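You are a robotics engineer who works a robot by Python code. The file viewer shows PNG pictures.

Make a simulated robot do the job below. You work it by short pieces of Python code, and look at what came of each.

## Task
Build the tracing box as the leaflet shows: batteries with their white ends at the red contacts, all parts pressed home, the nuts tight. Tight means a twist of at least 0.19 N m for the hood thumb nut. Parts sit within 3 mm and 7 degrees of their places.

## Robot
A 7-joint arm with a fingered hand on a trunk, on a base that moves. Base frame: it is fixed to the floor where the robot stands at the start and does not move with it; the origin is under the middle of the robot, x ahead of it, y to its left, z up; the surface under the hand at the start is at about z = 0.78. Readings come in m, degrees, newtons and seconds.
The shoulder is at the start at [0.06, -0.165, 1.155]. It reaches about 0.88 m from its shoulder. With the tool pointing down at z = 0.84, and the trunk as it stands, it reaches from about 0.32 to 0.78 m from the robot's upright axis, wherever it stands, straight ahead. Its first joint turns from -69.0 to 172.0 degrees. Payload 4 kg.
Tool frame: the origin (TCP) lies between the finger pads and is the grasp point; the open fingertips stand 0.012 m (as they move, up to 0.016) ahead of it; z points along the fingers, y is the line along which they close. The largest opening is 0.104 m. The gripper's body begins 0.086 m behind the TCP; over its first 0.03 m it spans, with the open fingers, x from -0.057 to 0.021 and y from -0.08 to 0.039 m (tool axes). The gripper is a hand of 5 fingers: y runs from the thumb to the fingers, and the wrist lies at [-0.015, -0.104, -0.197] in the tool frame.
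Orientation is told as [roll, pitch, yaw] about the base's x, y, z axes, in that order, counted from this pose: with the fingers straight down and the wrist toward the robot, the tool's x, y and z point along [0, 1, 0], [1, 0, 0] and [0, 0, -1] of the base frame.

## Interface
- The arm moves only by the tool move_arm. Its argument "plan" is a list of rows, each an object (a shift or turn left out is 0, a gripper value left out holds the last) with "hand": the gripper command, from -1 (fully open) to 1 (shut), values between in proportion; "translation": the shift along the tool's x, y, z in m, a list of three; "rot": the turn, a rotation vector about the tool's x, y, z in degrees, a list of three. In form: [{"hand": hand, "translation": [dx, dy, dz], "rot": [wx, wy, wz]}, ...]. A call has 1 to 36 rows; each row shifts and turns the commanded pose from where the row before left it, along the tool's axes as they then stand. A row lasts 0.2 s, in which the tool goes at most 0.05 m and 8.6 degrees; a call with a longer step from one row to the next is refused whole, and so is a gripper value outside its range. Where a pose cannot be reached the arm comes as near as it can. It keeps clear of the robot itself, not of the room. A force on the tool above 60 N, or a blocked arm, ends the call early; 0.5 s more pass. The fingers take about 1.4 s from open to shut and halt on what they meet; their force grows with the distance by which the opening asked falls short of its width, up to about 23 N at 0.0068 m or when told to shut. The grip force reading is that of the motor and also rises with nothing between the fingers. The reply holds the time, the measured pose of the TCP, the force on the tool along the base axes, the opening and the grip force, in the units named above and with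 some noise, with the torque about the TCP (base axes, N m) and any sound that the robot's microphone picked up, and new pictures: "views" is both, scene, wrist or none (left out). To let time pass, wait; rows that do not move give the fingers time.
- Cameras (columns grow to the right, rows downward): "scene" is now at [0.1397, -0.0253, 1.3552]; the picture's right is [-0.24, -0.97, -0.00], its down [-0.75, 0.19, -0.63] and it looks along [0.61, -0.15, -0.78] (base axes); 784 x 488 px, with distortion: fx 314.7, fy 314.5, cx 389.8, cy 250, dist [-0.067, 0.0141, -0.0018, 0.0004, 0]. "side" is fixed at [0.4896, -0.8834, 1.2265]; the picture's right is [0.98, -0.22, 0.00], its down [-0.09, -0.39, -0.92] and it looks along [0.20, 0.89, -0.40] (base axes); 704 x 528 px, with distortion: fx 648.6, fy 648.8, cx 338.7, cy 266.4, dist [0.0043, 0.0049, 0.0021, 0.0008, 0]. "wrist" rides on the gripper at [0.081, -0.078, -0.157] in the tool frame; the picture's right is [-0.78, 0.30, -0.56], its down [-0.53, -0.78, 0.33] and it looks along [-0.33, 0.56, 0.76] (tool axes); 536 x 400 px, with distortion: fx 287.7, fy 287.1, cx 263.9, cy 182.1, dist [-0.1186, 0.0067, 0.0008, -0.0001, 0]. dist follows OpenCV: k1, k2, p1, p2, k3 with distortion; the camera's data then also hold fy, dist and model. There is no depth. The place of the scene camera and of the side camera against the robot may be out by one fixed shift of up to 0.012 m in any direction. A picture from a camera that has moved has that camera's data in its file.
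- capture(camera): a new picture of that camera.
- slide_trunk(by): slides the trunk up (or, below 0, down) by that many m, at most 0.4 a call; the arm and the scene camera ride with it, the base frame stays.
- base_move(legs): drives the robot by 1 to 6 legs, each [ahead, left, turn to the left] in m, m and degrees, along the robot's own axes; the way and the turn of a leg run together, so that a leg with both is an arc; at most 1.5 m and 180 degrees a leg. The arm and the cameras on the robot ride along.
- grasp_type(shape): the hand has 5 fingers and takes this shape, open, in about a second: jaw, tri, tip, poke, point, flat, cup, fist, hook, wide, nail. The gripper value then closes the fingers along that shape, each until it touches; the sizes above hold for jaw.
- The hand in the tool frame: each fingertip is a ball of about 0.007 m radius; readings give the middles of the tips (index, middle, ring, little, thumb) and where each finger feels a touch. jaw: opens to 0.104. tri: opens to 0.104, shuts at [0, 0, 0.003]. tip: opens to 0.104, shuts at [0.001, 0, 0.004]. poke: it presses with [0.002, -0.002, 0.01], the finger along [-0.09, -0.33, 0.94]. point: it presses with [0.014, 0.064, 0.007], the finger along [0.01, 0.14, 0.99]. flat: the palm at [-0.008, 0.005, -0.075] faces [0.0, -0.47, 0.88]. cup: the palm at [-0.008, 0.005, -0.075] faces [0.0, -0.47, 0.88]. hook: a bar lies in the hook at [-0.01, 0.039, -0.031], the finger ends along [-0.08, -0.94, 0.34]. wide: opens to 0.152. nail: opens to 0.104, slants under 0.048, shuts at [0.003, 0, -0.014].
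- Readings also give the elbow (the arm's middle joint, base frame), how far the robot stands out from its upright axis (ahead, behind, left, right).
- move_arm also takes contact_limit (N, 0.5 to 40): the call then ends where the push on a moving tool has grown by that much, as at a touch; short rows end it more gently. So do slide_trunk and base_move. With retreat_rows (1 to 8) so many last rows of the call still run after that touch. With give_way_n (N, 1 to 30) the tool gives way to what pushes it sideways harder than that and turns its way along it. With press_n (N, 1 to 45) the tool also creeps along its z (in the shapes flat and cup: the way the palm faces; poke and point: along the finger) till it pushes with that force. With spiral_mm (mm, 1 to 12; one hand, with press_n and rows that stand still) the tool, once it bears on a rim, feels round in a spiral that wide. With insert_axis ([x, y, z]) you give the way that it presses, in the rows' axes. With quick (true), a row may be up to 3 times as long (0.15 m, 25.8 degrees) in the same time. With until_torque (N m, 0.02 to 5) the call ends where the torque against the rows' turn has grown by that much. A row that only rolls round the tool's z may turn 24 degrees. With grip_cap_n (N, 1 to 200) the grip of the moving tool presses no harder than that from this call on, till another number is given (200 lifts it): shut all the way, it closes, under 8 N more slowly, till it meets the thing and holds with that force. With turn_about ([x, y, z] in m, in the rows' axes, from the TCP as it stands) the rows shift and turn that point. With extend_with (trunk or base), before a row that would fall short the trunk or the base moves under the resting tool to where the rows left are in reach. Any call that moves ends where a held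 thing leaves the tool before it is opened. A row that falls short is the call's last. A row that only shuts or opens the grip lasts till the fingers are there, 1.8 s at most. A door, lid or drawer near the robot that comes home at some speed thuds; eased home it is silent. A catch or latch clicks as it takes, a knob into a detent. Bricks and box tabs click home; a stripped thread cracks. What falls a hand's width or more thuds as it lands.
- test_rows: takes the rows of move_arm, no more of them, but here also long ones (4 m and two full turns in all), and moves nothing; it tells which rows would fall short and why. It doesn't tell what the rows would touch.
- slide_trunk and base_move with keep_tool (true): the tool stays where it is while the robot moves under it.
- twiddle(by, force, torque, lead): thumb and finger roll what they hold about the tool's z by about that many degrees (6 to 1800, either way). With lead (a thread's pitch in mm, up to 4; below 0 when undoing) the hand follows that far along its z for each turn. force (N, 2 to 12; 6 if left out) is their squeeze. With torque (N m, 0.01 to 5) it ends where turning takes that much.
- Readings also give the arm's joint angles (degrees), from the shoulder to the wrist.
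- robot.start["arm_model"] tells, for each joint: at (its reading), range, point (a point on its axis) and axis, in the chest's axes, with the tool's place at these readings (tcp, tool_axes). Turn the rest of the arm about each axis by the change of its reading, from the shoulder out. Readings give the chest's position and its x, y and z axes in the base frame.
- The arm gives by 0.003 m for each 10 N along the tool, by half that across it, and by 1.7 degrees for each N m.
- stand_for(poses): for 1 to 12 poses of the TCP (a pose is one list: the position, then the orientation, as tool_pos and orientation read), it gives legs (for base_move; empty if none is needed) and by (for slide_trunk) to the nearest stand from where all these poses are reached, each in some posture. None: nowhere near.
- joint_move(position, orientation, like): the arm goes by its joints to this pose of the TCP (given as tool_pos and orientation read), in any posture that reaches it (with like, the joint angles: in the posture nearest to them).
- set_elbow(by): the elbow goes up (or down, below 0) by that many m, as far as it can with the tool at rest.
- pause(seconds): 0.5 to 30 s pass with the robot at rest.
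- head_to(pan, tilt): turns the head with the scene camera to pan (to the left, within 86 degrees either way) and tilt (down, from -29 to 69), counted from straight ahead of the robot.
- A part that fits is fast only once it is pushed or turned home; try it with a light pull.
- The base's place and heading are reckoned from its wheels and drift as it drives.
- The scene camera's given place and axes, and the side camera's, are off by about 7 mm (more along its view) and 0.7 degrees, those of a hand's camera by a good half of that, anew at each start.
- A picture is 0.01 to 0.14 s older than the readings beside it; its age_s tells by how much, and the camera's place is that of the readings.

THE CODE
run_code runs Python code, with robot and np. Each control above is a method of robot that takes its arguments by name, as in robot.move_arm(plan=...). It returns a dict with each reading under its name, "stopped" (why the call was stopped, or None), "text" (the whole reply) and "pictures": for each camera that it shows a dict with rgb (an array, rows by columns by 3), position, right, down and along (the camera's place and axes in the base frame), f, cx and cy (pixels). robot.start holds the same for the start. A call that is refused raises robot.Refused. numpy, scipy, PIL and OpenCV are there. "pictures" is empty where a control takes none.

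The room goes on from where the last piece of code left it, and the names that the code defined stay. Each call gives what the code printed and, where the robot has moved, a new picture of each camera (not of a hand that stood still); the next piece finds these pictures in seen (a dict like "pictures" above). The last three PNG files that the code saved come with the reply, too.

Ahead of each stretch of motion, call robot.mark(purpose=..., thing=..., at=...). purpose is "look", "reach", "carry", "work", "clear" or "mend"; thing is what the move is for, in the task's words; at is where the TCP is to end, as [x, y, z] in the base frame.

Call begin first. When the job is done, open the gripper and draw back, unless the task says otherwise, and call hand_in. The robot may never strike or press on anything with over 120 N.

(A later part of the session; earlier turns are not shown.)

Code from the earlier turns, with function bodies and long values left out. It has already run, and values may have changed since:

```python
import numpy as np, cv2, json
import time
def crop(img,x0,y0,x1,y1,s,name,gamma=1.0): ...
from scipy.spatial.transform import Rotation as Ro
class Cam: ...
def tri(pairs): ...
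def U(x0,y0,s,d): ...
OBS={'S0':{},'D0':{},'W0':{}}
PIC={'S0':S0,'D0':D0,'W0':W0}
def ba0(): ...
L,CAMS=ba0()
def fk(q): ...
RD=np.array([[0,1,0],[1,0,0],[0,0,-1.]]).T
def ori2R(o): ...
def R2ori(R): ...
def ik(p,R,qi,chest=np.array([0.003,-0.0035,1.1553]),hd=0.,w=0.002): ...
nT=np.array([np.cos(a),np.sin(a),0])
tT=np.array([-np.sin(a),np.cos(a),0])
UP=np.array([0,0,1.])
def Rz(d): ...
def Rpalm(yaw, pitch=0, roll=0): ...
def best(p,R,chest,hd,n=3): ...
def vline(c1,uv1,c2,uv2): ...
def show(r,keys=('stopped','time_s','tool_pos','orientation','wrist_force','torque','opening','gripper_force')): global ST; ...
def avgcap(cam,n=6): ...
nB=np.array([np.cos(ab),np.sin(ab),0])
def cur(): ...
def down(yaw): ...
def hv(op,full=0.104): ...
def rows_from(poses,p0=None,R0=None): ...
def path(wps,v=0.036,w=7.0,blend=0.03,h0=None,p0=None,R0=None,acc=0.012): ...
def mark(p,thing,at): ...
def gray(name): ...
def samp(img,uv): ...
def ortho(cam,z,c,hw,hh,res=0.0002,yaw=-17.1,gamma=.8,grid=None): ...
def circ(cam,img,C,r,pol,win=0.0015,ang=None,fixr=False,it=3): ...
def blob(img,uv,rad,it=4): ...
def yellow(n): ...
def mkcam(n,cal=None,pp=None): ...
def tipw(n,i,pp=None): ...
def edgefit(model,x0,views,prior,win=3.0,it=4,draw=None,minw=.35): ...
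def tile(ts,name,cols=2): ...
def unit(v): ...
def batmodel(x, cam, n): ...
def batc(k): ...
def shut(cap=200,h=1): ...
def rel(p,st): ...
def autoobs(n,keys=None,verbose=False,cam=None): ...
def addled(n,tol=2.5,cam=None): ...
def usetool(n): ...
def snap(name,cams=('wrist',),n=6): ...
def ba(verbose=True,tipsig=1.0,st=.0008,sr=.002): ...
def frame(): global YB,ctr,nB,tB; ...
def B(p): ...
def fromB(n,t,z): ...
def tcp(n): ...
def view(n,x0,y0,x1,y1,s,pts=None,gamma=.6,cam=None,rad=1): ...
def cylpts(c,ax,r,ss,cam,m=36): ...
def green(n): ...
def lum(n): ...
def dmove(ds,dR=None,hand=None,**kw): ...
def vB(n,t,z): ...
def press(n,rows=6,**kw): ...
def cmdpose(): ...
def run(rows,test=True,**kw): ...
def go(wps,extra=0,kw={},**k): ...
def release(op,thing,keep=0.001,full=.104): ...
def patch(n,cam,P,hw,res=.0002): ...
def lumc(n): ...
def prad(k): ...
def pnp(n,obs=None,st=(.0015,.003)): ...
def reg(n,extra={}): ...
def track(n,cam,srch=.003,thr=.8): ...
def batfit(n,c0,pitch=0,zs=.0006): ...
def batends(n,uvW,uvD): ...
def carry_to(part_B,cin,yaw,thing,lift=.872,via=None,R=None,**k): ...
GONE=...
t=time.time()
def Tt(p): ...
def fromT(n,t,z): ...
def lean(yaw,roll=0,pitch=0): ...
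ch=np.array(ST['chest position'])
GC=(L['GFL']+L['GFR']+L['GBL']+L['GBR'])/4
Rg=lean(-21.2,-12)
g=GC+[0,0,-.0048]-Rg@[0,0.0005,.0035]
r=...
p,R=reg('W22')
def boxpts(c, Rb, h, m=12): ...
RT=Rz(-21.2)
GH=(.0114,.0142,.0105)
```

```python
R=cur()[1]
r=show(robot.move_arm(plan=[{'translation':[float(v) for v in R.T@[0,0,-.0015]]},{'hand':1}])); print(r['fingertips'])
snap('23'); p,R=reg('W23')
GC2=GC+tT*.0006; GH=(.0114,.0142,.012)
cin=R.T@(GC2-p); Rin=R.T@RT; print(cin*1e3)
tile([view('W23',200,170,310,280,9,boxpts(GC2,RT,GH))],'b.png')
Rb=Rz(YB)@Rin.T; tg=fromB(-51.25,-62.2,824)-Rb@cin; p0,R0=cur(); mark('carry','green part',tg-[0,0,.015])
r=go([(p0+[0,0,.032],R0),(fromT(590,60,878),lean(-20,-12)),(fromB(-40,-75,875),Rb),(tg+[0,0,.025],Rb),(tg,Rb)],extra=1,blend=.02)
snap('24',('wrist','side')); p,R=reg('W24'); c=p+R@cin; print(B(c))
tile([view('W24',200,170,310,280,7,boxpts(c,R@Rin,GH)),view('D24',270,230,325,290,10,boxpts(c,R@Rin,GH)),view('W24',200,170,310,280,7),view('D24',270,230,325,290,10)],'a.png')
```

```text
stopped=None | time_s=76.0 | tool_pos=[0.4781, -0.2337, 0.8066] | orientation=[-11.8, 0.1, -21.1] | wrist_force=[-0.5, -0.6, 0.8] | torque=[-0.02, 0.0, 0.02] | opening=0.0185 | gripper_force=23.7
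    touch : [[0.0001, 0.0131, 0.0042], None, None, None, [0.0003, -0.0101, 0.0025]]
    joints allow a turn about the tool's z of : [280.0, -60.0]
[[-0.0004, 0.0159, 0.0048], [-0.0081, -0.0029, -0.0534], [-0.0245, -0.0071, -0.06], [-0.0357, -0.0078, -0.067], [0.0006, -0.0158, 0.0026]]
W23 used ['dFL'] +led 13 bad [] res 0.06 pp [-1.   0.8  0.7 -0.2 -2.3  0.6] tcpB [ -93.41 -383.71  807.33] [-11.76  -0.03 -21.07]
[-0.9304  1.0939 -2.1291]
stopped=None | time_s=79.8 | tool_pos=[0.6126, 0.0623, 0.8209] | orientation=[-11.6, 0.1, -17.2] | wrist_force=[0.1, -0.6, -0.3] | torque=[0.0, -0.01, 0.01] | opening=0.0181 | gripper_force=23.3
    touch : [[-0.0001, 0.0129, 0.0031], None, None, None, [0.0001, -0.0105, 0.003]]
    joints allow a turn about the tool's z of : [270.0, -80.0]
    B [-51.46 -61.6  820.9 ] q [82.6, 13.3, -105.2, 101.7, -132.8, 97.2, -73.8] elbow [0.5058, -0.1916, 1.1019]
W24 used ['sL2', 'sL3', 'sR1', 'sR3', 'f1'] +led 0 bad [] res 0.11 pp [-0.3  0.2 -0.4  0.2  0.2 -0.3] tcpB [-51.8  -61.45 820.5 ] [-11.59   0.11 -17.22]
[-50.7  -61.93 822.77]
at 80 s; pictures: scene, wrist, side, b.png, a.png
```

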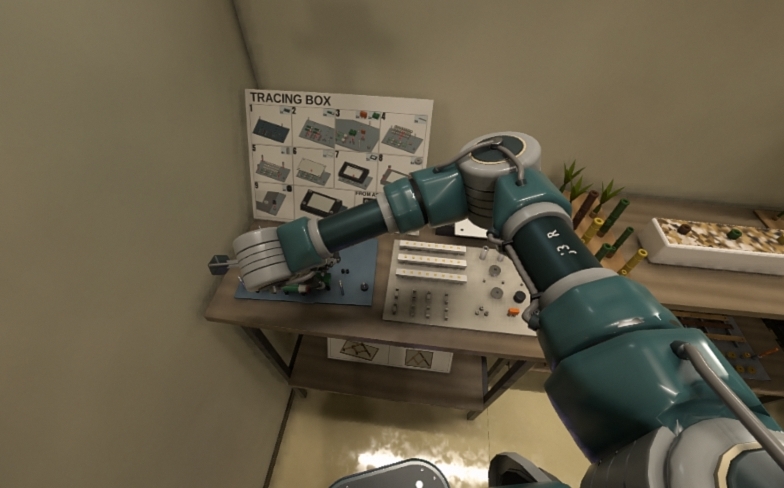

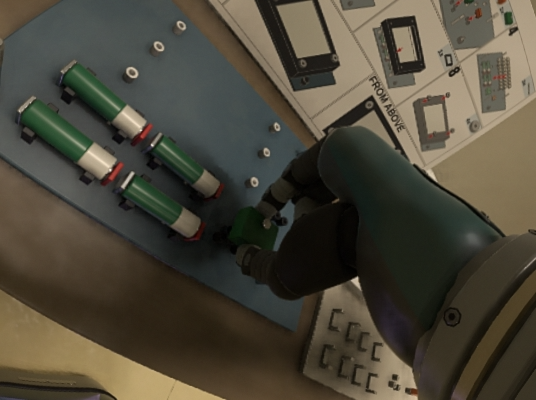

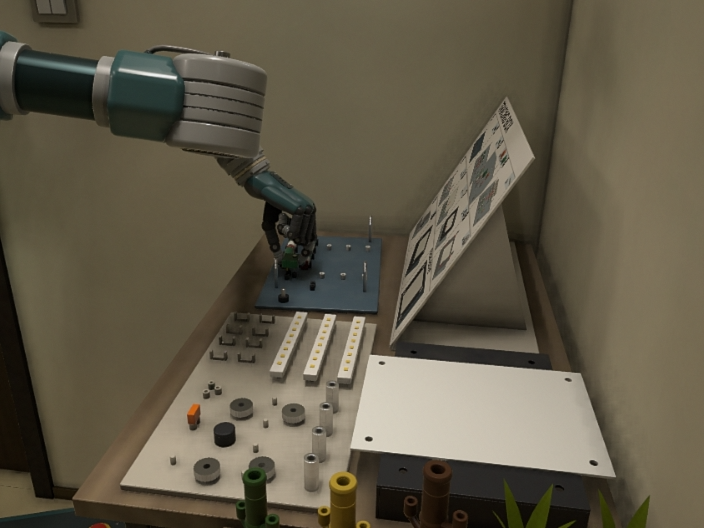

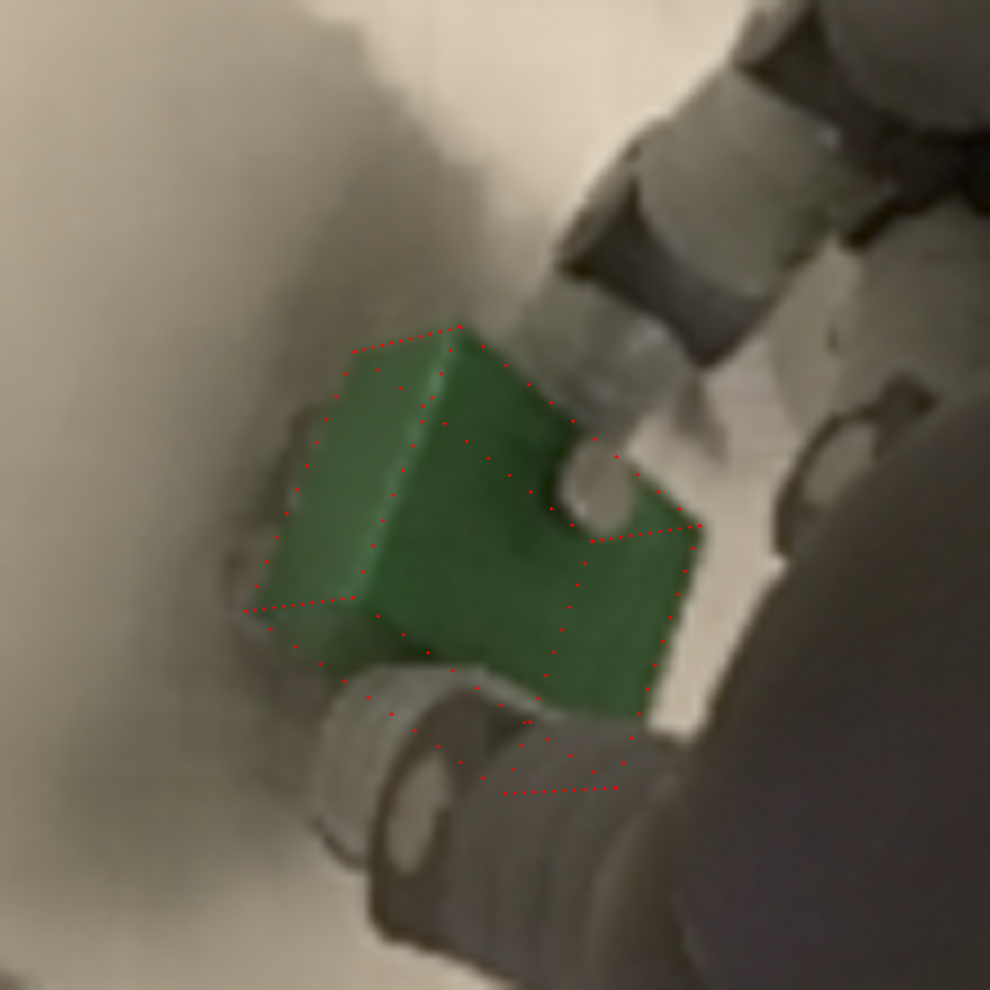

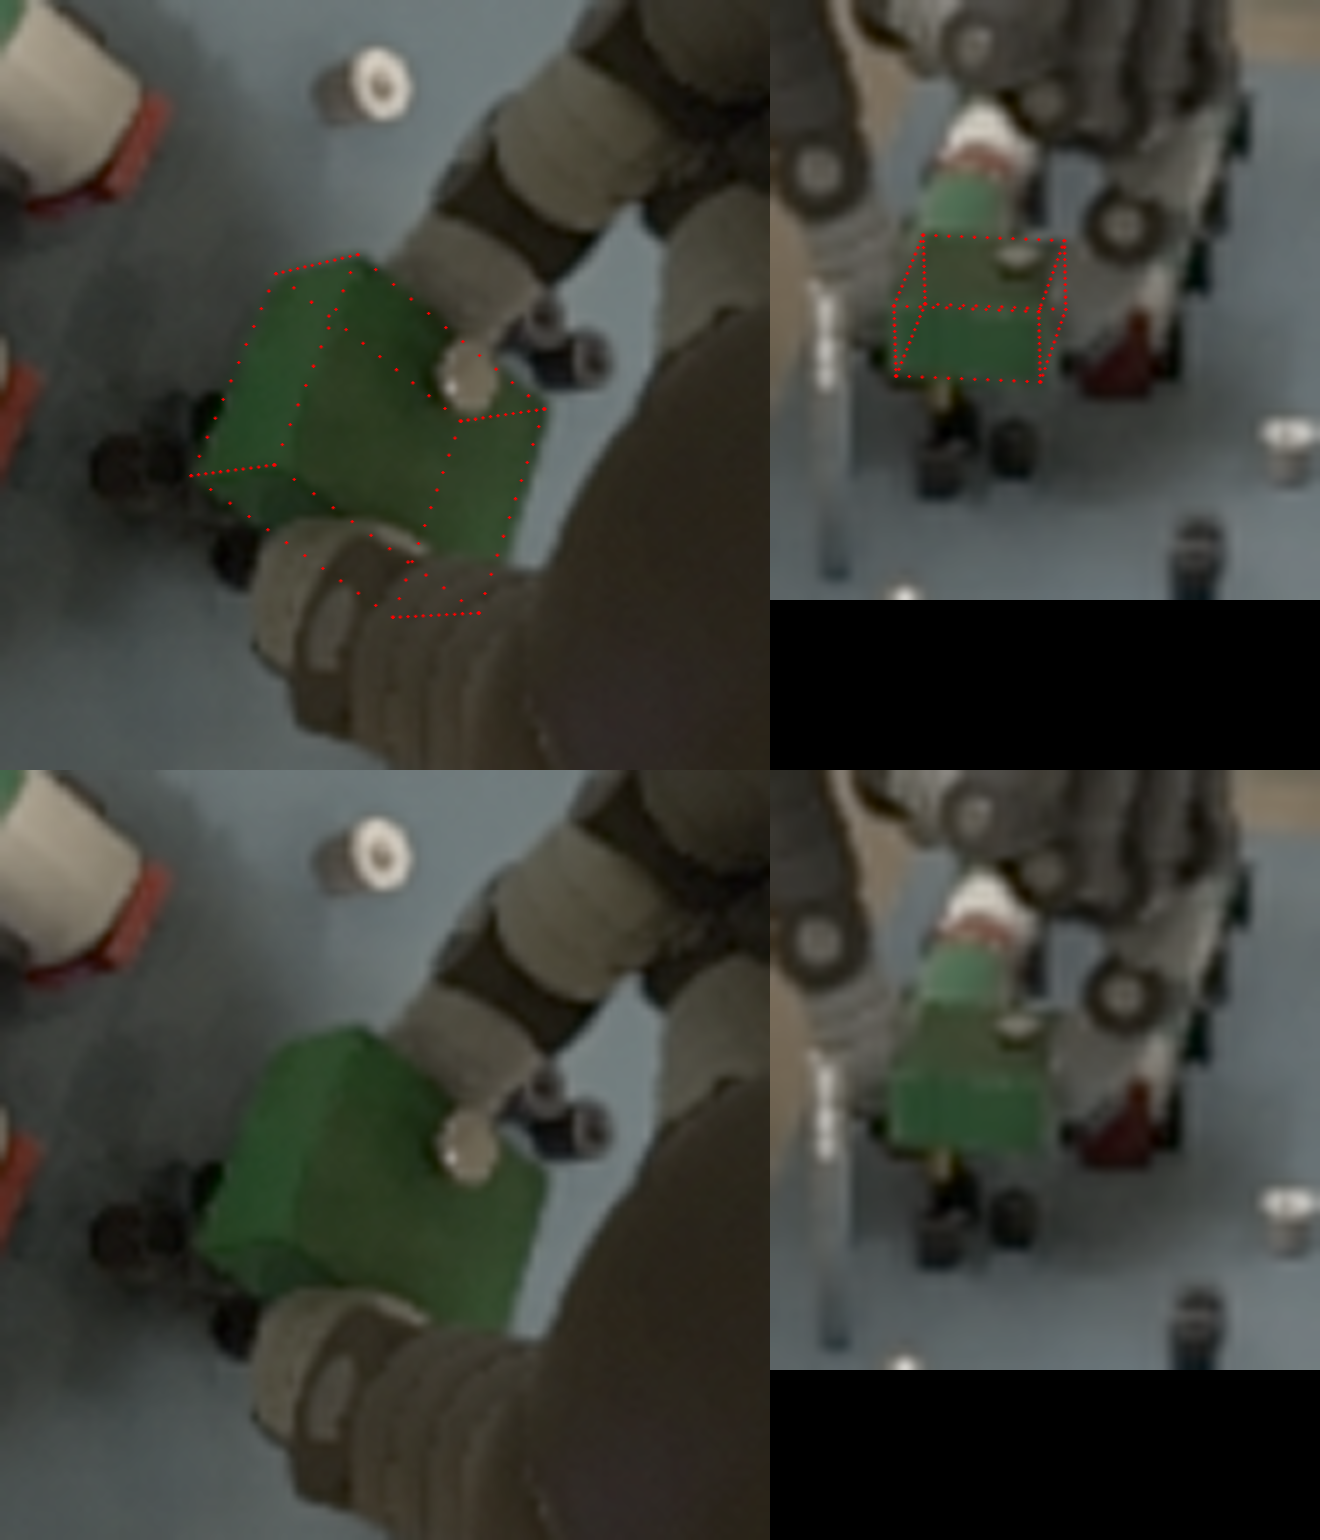

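```python
def boxmodel(Rb0,h,edges):
    V=np.array([[a*h[0],b*h[1],z] for z in(0,-h[2]) for a,b in[(-1,-1),(1,-1),(1,1),(-1,1)]])  # FR,BR,BL,FL top; then bottom
    def model(x,cam,n):
        Rb=Ro.from_rotvec(x[3:6]).as_matrix()@Rb0; P=[];N=[];T=[]
        for a,b,u0,u1,m in edges[n[0]]:
            s=np.linspace(u0,u1,m)[:,None]; Q=V[a]+(V[b]-V[a])*s; P.append(x[:3]+Q@Rb.T); T.append(np.tile(Rb@unit(V[b]-V[a]),(m,1))); N.append(np.tile(Rb@unit((V[a]+V[b])/2+[0,0,h[2]/2]),(m,1)))
        return np.vstack(P),np.vstack(N),np.vstack(T)
    return model
def colimg(n,w): return PIC[n]['f32']@np.array(w,np.float32)
E={'W':[(2,3,.1,.9,10),(0,1,.35,.9,8),(1,2,.05,.2,3),(1,2,.7,.95,4),(6,7,.1,.9,8),(2,6,.15,.85,4),(3,7,.15,.85,4),(7,4,.05,.3,3),(3,0,.05,.35,3)],'D':[(4,5,.1,.9,6),(0,1,.1,.9,6),(0,4,.2,.8,3),(1,5,.2,.8,3)]}
x,e=edgefit(boxmodel(RT,GH,E),np.r_[GC2,0,0,0],[('W23',mkcam('W23'),colimg('W23',[-.8,1,0]),0)],[.002,.002,.0002,.005,.005,.1],win=2.5,draw='b.png'); print('tray',Tt(x[:3]),np.degrees(x[3:]),e)
x,e=edgefit(boxmodel(R@Rin,GH,E),np.r_[c,0,0,0],[(n,mkcam(n),colimg(n,[-.8,1,0]),0) for n in('W24','D24')],[.002,.002,.0004,.03,.03,.1],win=2.5,draw='a.png'); print(B(x[:3]),np.degrees(x[3:]),e)
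tile([view('D24',195,375,230,405,16),ortho(mkcam('D24'),.7945,GC2,.02,.02,.00008,-21.2)],'c.png')
```

```text
tray [529.63 -47.15 809.61] [ 2.6539  0.0323 -0.1299] 0.17673571228363436
[-50.66 -62.62 822.97] [-2.1685  0.7817 -0.2717] 0.24506913538452438
at 80 s; pictures: b.png, a.png, c.png
```

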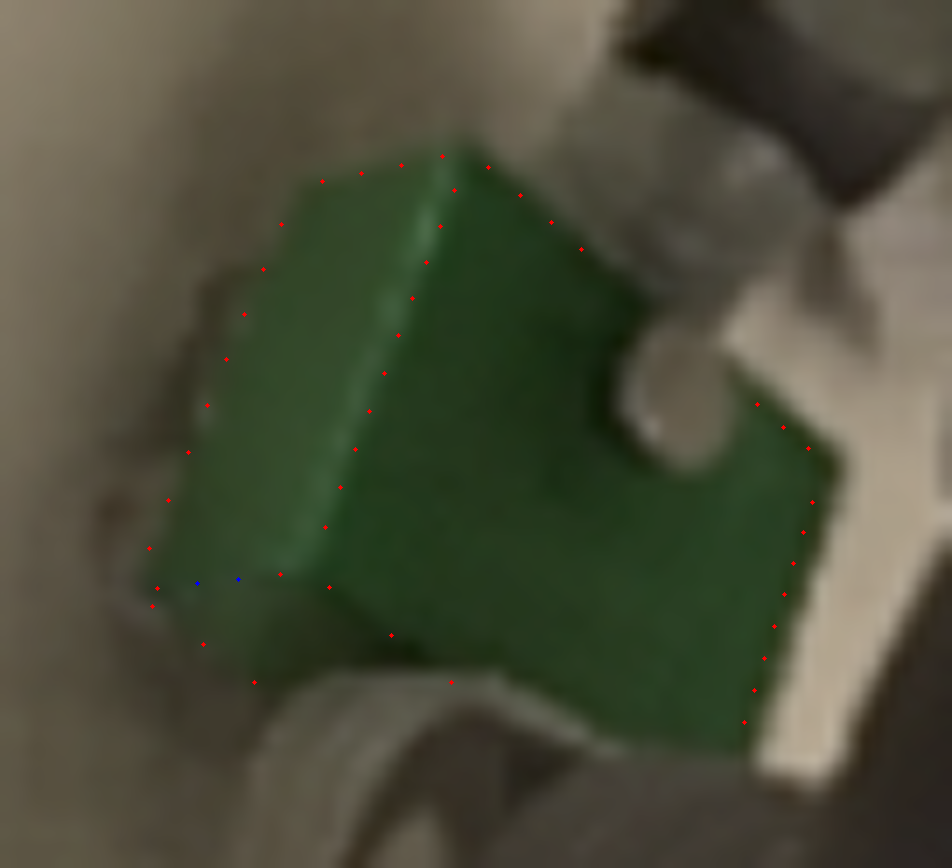

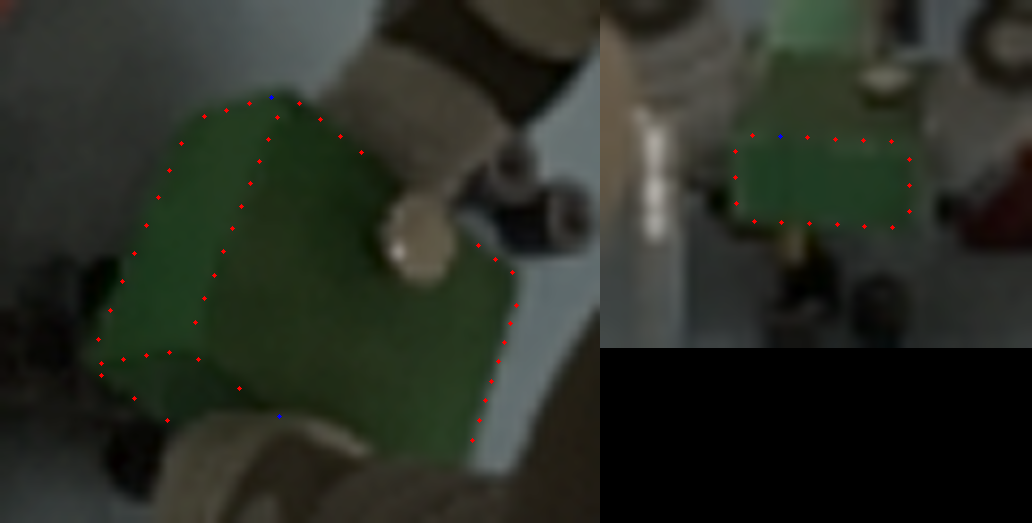

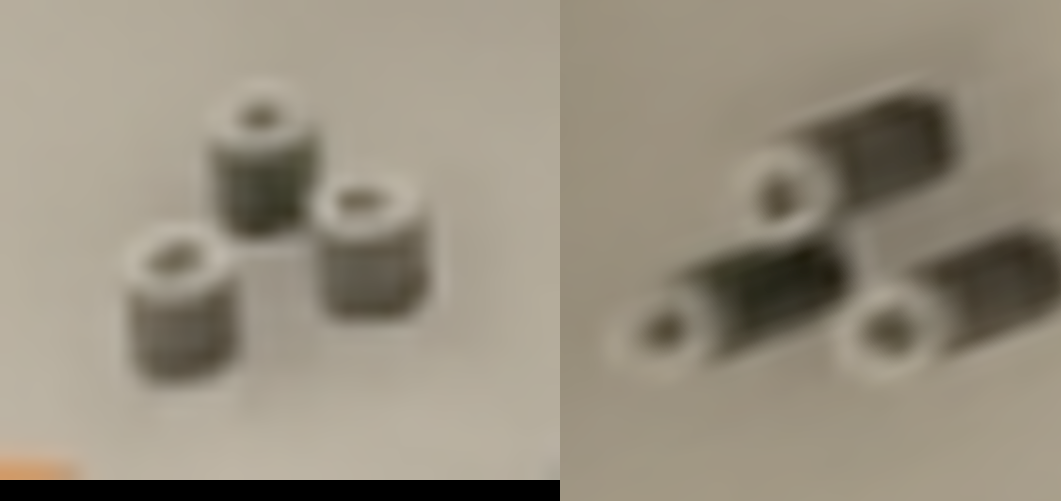

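```python
r=dmove([vB(-.3,.2,-3)]+[vB(0,0,-2)]*8,contact_limit=3)
snap('25',('wrist','side')); p,R=reg('W25'); c=p+R@cin; print(B(c))
tile([view('W25',200,170,310,280,7,boxpts(c,R@Rin,GH)),view('D25',270,235,325,295,10,boxpts(c,R@Rin,GH))],'a.png')
```

```text
stopped=stopped in row 6: the force on the tool changed by as much as was asked; the commanded pose now lies on the row's line, as far along as the tool got | time_s=81.5 | tool_pos=[0.6118, 0.0629, 0.8118] | orientation=[-11.6, 0.1, -17.2] | wrist_force=[0.3, 0.8, 0.0] | torque=[0.0, -0.05, 0.0] | opening=0.0181 | gripper_force=22.9
    touch : [[0.0005, 0.0125, 0.004], None, None, None, [0.001, -0.0109, 0.003]]
    joints allow a turn about the tool's z of : [270.0, -80.0]
    stopped in row 6 : the force on the tool changed by as much as was asked; the commanded pose now lies on the row's line, as far along as the tool got
    B [-52.4  -61.26 811.8 ] tips [-0.0004, 0.0159, 0.0048] [0.0006, -0.0158, 0.0026]
W25 used ['hBL', 'sL2', 'sL3', 'sR1', 'sR2', 'sR3'] +led 0 bad [] res 0.09 pp [-0.  -0.3 -0.3  1.4 -3.6  1.8] tcpB [-52.34 -61.56 811.51] [-11.46  -0.07 -17.1 ]
[-51.25 -62.05 813.78]
at 82 s; pictures: scene, wrist, side, a.png
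```

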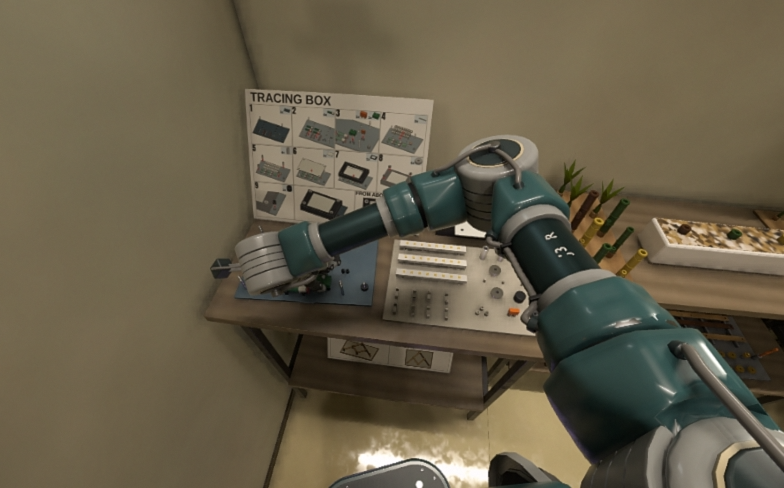

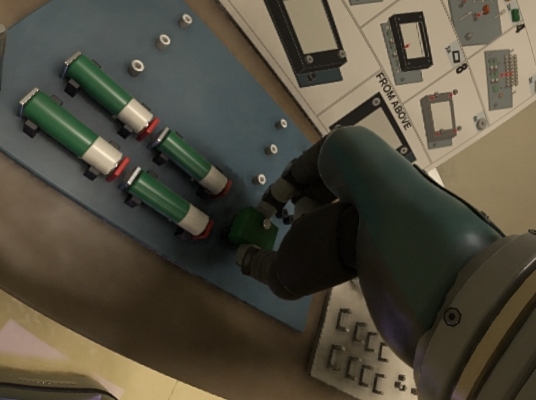

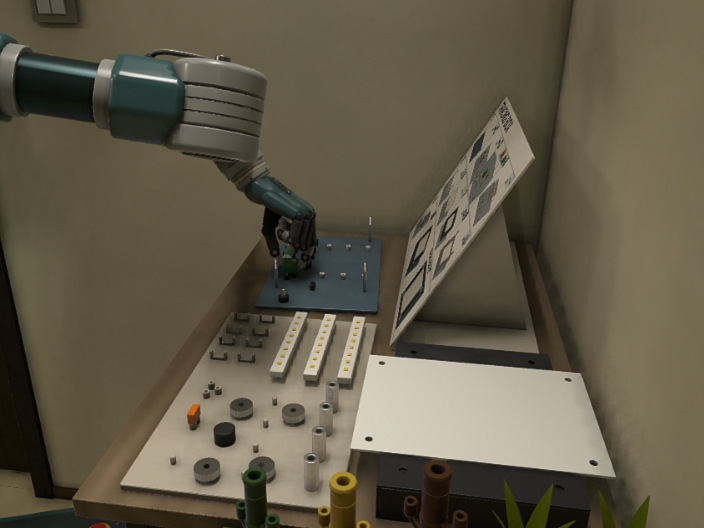

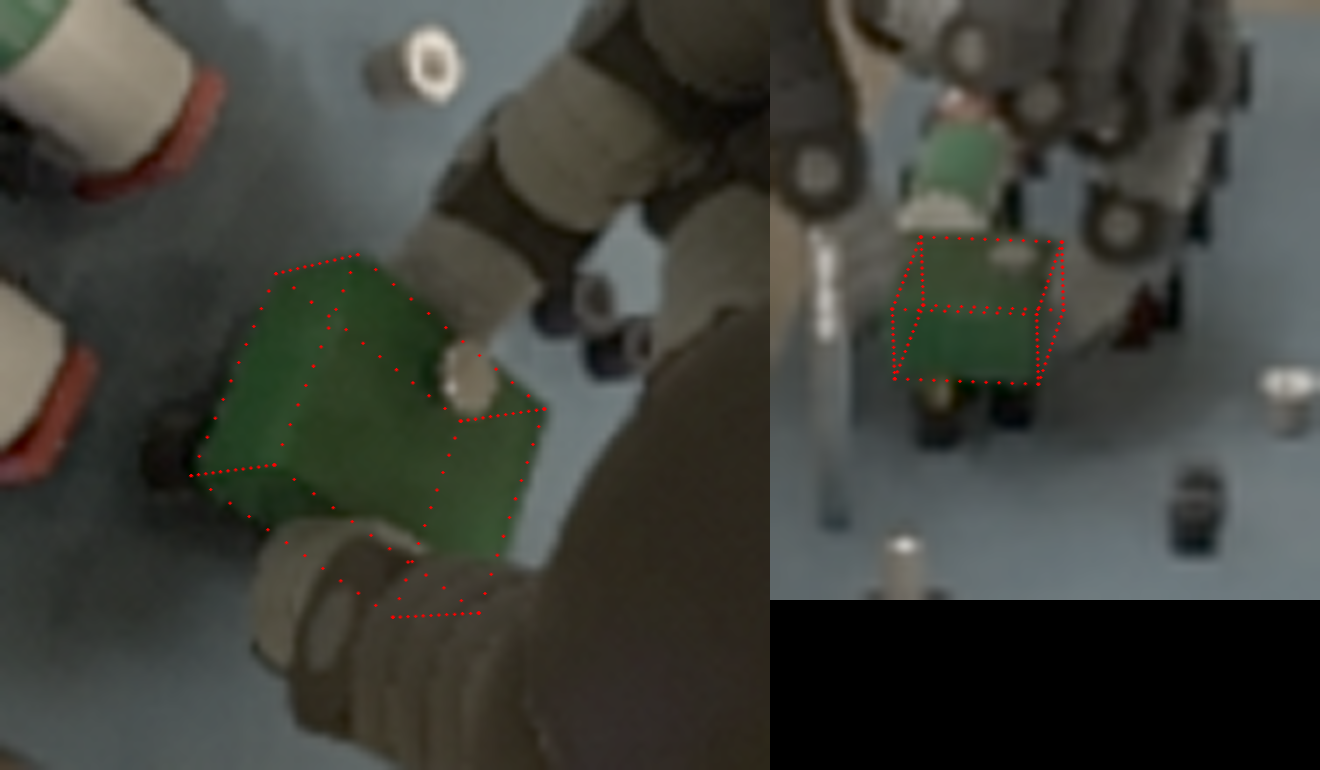

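```python
def dn(): return [float(v) for v in cur()[1].T@[0,0,-1.]]
mark('work','green part',cur()[0]-[0,0,.005]); r=press(14,7,insert_axis=dn())
snap('26',('wrist','side')); p,R=reg('W26'); c=p+R@cin; print(B(c))
tile([view('W26',200,170,310,280,7,boxpts(c,R@Rin,GH)),view('D26',270,235,325,295,10,boxpts(c,R@Rin,GH))],'a.png')
```

```text
stopped=None | time_s=83.3 | tool_pos=[0.6117, 0.0627, 0.8072] | orientation=[-11.5, 0.0, -17.3] | wrist_force=[-2.4, 0.4, 10.0] | torque=[0.01, 0.06, -0.03] | opening=0.0181 | gripper_force=22.8
    mean force : [-2.26, 0.93, 10.12]
    touch : [[0.0003, 0.0127, 0.0038], None, None, None, [-0.0015, -0.0114, 0.0033]]
    joints allow a turn about the tool's z of : [270.0, -80.0]
    heard : snap
    B [-52.44 -61.48 807.2 ] tips [-0.0004, 0.0159, 0.0048] [-0.0004, -0.0157, 0.0032]
W26 used ['sL2', 'sL3', 'sR1', 'sR2'] +led 0 bad [] res 0.04 pp [ 0.4  0.6 -1.   1.3 -0.5 -1. ] tcpB [-52.22 -60.84 806.21] [-11.42  -0.   -17.36]
[-51.13 -61.33 808.48]
at 83 s; pictures: scene, wrist, side, a.png
```

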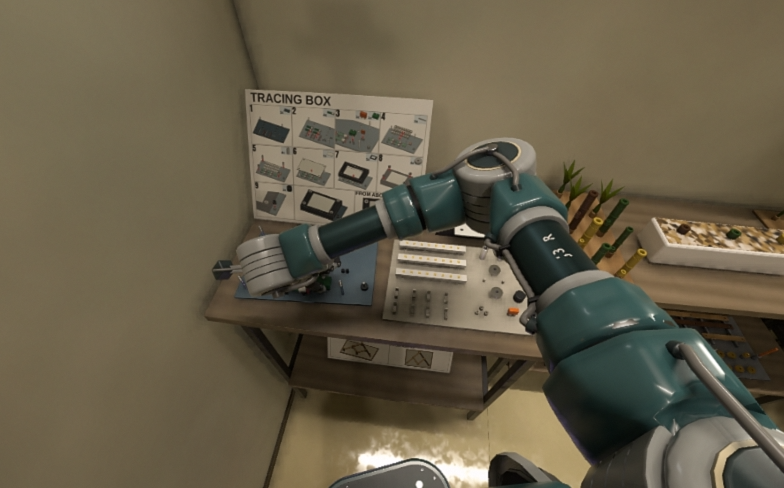

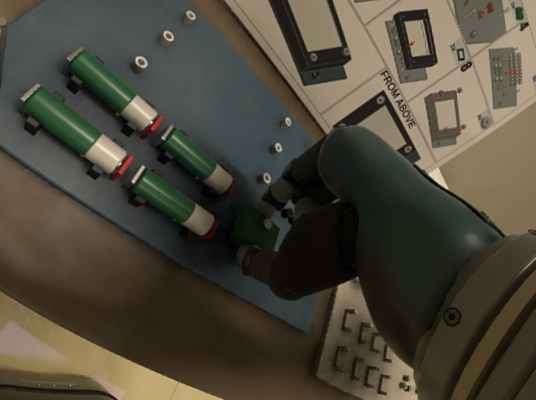

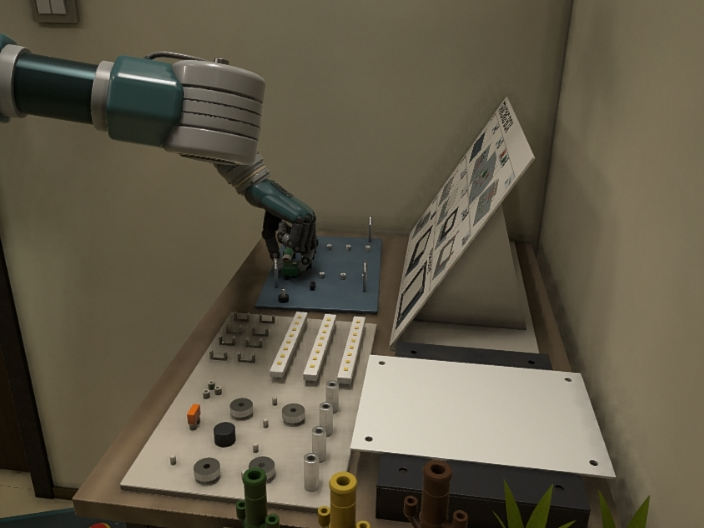

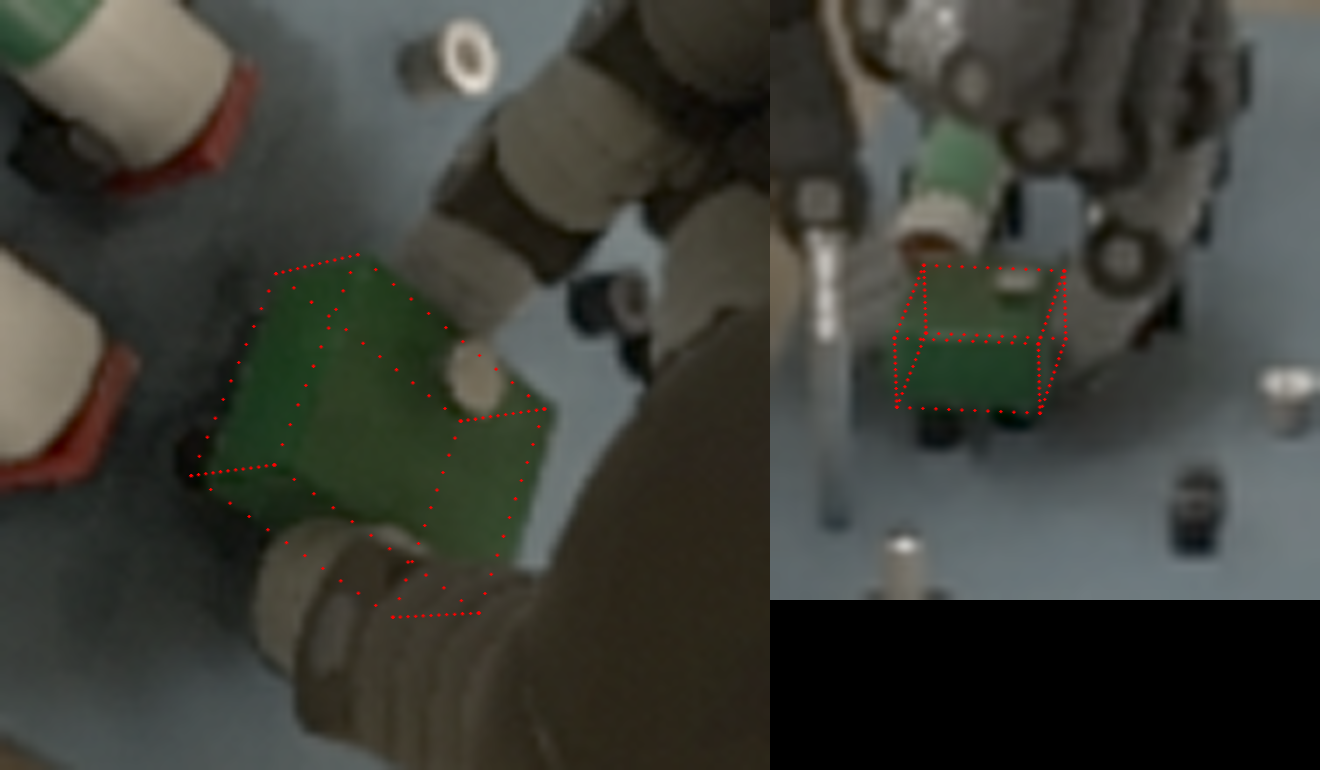

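```python
GONE|={'g1','g2','g3'}
release(.031,'green part',keep=0)
OC=fromT(530.05,-107.6,809.6); OH=(.0035,.0092,.012)
g=OC+[0,0,-.0058]-Rg@[0.0005,0.0005,.0035]
p,R=cur(); mark('reach','orange part',g)
r=go([(np.r_[p[:2],.872]+nB*.006,lean(YB,-12),hv(.031)),(fromT(590,70,876),lean(-20,-12),hv(.025)),(np.r_[g[:2],.846]+nT*.004,Rg,hv(.018)),(g,Rg,hv(.018))],extra=1,blend=.025); print(g)
snap('27'); p,R=reg('W27'); print(R.T@(OC-p)*1e3)
tile([view('W27',200,170,310,280,9,boxpts(OC,RT,OH))],'a.png')
```

```text
stopped=None | time_s=85.0 | tool_pos=[0.6129, 0.0632, 0.8066] | orientation=[-11.6, 0.1, -17.2] | wrist_force=[0.5, -0.5, -0.6] | torque=[-0.06, -0.02, -0.03] | opening=0.0316 | gripper_force=0.1
    joints allow a turn about the tool's z of : [270.0, -80.0]
    B [-51.44 -60.65 806.6 ] q [81.5, 13.0, -106.3, 100.8, -133.8, 96.2, -73.2] elbow [0.5021, -0.1881, 1.0957]
    tips [-0.0002, 0.0235, 0.004] [-0.0007, -0.0241, 0.0035]
stopped=None | time_s=89.0 | tool_pos=[0.455, -0.2902, 0.8076] | orientation=[-11.7, 0.0, -21.1] | wrist_force=[-0.8, -0.2, 0.1] | torque=[0.01, -0.01, -0.01] | opening=0.0178 | gripper_force=0.2
    joints allow a turn about the tool's z of : [290.0, -50.0]
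    B [ -97.55 -444.97  807.6 ] q [81.9, 86.6, -119.5, 140.2, -160.7, 76.3, -90.1] elbow [0.2069, -0.4678, 1.1344]
[ 0.4559 -0.29    0.8073]
W27 used ['dFR'] +led 5 bad ['n1', 'sp1'] res 0.12 pp [-1.6  1.   0.4  0.   0.5  1.8] tcpB [ -99.4  -444.47  807.99] [-11.71   0.03 -21.  ]
[-0.4305  3.1476 -1.5548]
at 89 s; pictures: scene, wrist, side, a.png
```

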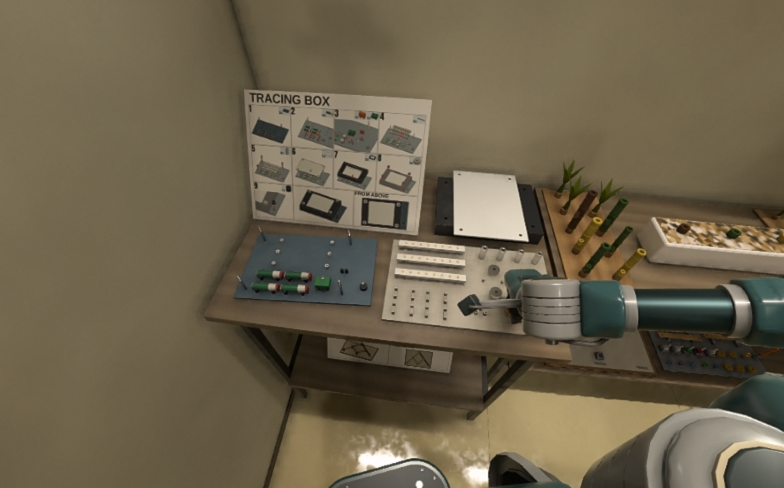

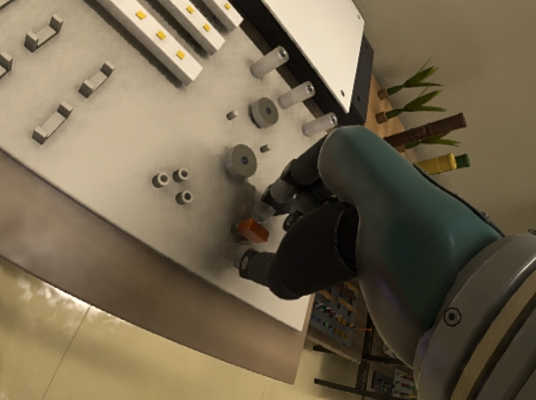

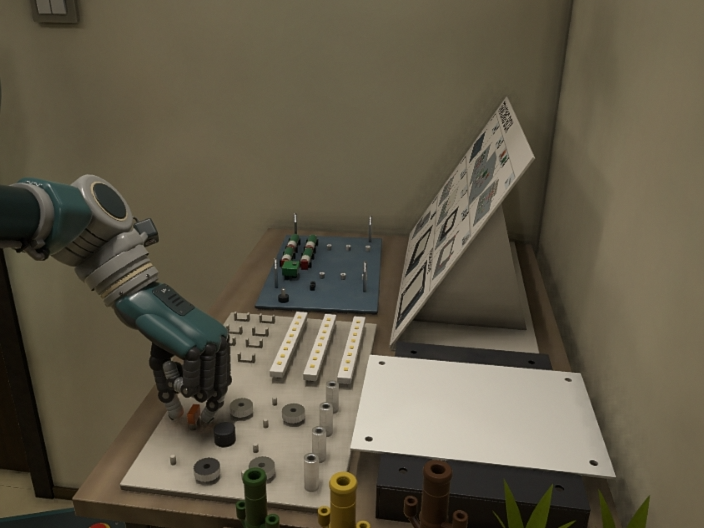

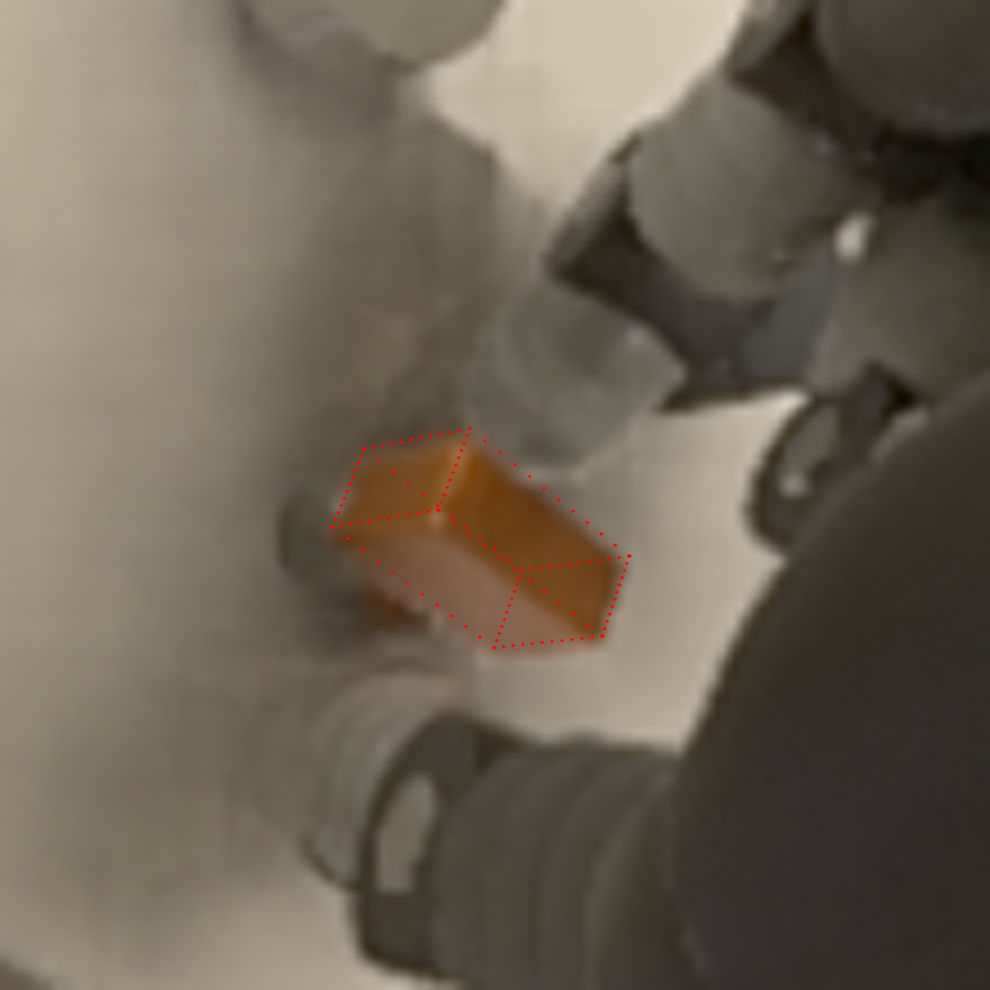

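```python
r=show(robot.move_arm(plan=[{'translation':[0,.0017,0]},{'hand':1}])); print(r['fingertips'])
snap('28'); p,R=reg('W28')
OC2=OC-nT*.0005
cin=R.T@(OC2-p); Rin=R.T@RT; print(cin*1e3)
tile([view('W28',200,170,310,280,9,boxpts(OC2,RT,OH))],'b.png')
Rb=Rz(YB)@Rin.T; tg=fromB(-12.2,-99.7,824)-Rb@cin; p0,R0=cur(); mark('carry','orange part',tg-[0,0,.015])
r=go([(p0+[0,0,.034],R0),(fromT(600,60,872),lean(-20,-12)),(tg+[0,0,.048],Rb),(tg,Rb)],extra=1,blend=.02)
snap('29',('wrist','side')); p,R=reg('W29'); c=p+R@cin; print(B(c))
tile([view('W29',200,170,310,280,7,boxpts(c,R@Rin,OH)),view('D29',285,240,340,300,10,boxpts(c,R@Rin,OH)),view('W29',200,170,310,280,7),view('D29',285,240,340,300,10)],'a.png')
```

```text
stopped=None | time_s=90.7 | tool_pos=[0.4566, -0.2906, 0.8064] | orientation=[-11.8, 0.0, -21.0] | wrist_force=[0.8, 1.3, -0.9] | torque=[0.01, -0.05, -0.01] | opening=0.0011 | gripper_force=23.3
    touch : [[0.0014, 0.0024, 0.0038], None, None, None, [-0.0008, -0.0064, 0.0025]]
    joints allow a turn about the tool's z of : [290.0, -50.0]
[[0.0012, 0.0061, 0.0037], [-0.0085, -0.0041, -0.0539], [-0.0252, -0.0071, -0.0607], [-0.0363, -0.008, -0.0675], [-0.0008, -0.0102, 0.0008]]
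W28 used ['dFR', 'hFR', 'n1'] +led 5 bad ['sp1'] res 0.09 pp [ 0.1  1.5  1.5  4.9 -0.5  0.1] tcpB [ -96.29 -443.44  807.9 ] [-11.53   0.07 -21.  ]
[-1.65   -0.3842 -1.399 ]
stopped=None | time_s=94.5 | tool_pos=[0.6395, 0.0149, 0.8234] | orientation=[-11.3, 0.0, -17.1] | wrist_force=[-0.4, -0.4, 0.1] | torque=[0.0, 0.0, -0.01] | opening=0.0011 | gripper_force=23.3
    touch : [[0.0024, 0.0035, 0.0039], None, None, None, [0.003, -0.0061, 0.0027]]
    joints allow a turn about the tool's z of : [280.0, -70.0]
    B [-11.73 -98.9  823.4 ] q [84.3, 20.4, -106.1, 102.5, -133.7, 92.2, -78.2] elbow [0.4925, -0.2319, 1.1152]
W29 used ['sL2', 'sL3', 'sR3'] +led 8 bad ['sR2', 'f1'] res 0.12 pp [ 0.6  1.2 -1.   0.7  2.5  4.8] tcpB [-11.48 -97.56 822.37] [-11.3    0.15 -16.83]
[-11.85 -98.9  824.06]
at 95 s; pictures: scene, wrist, side, b.png, a.png
```

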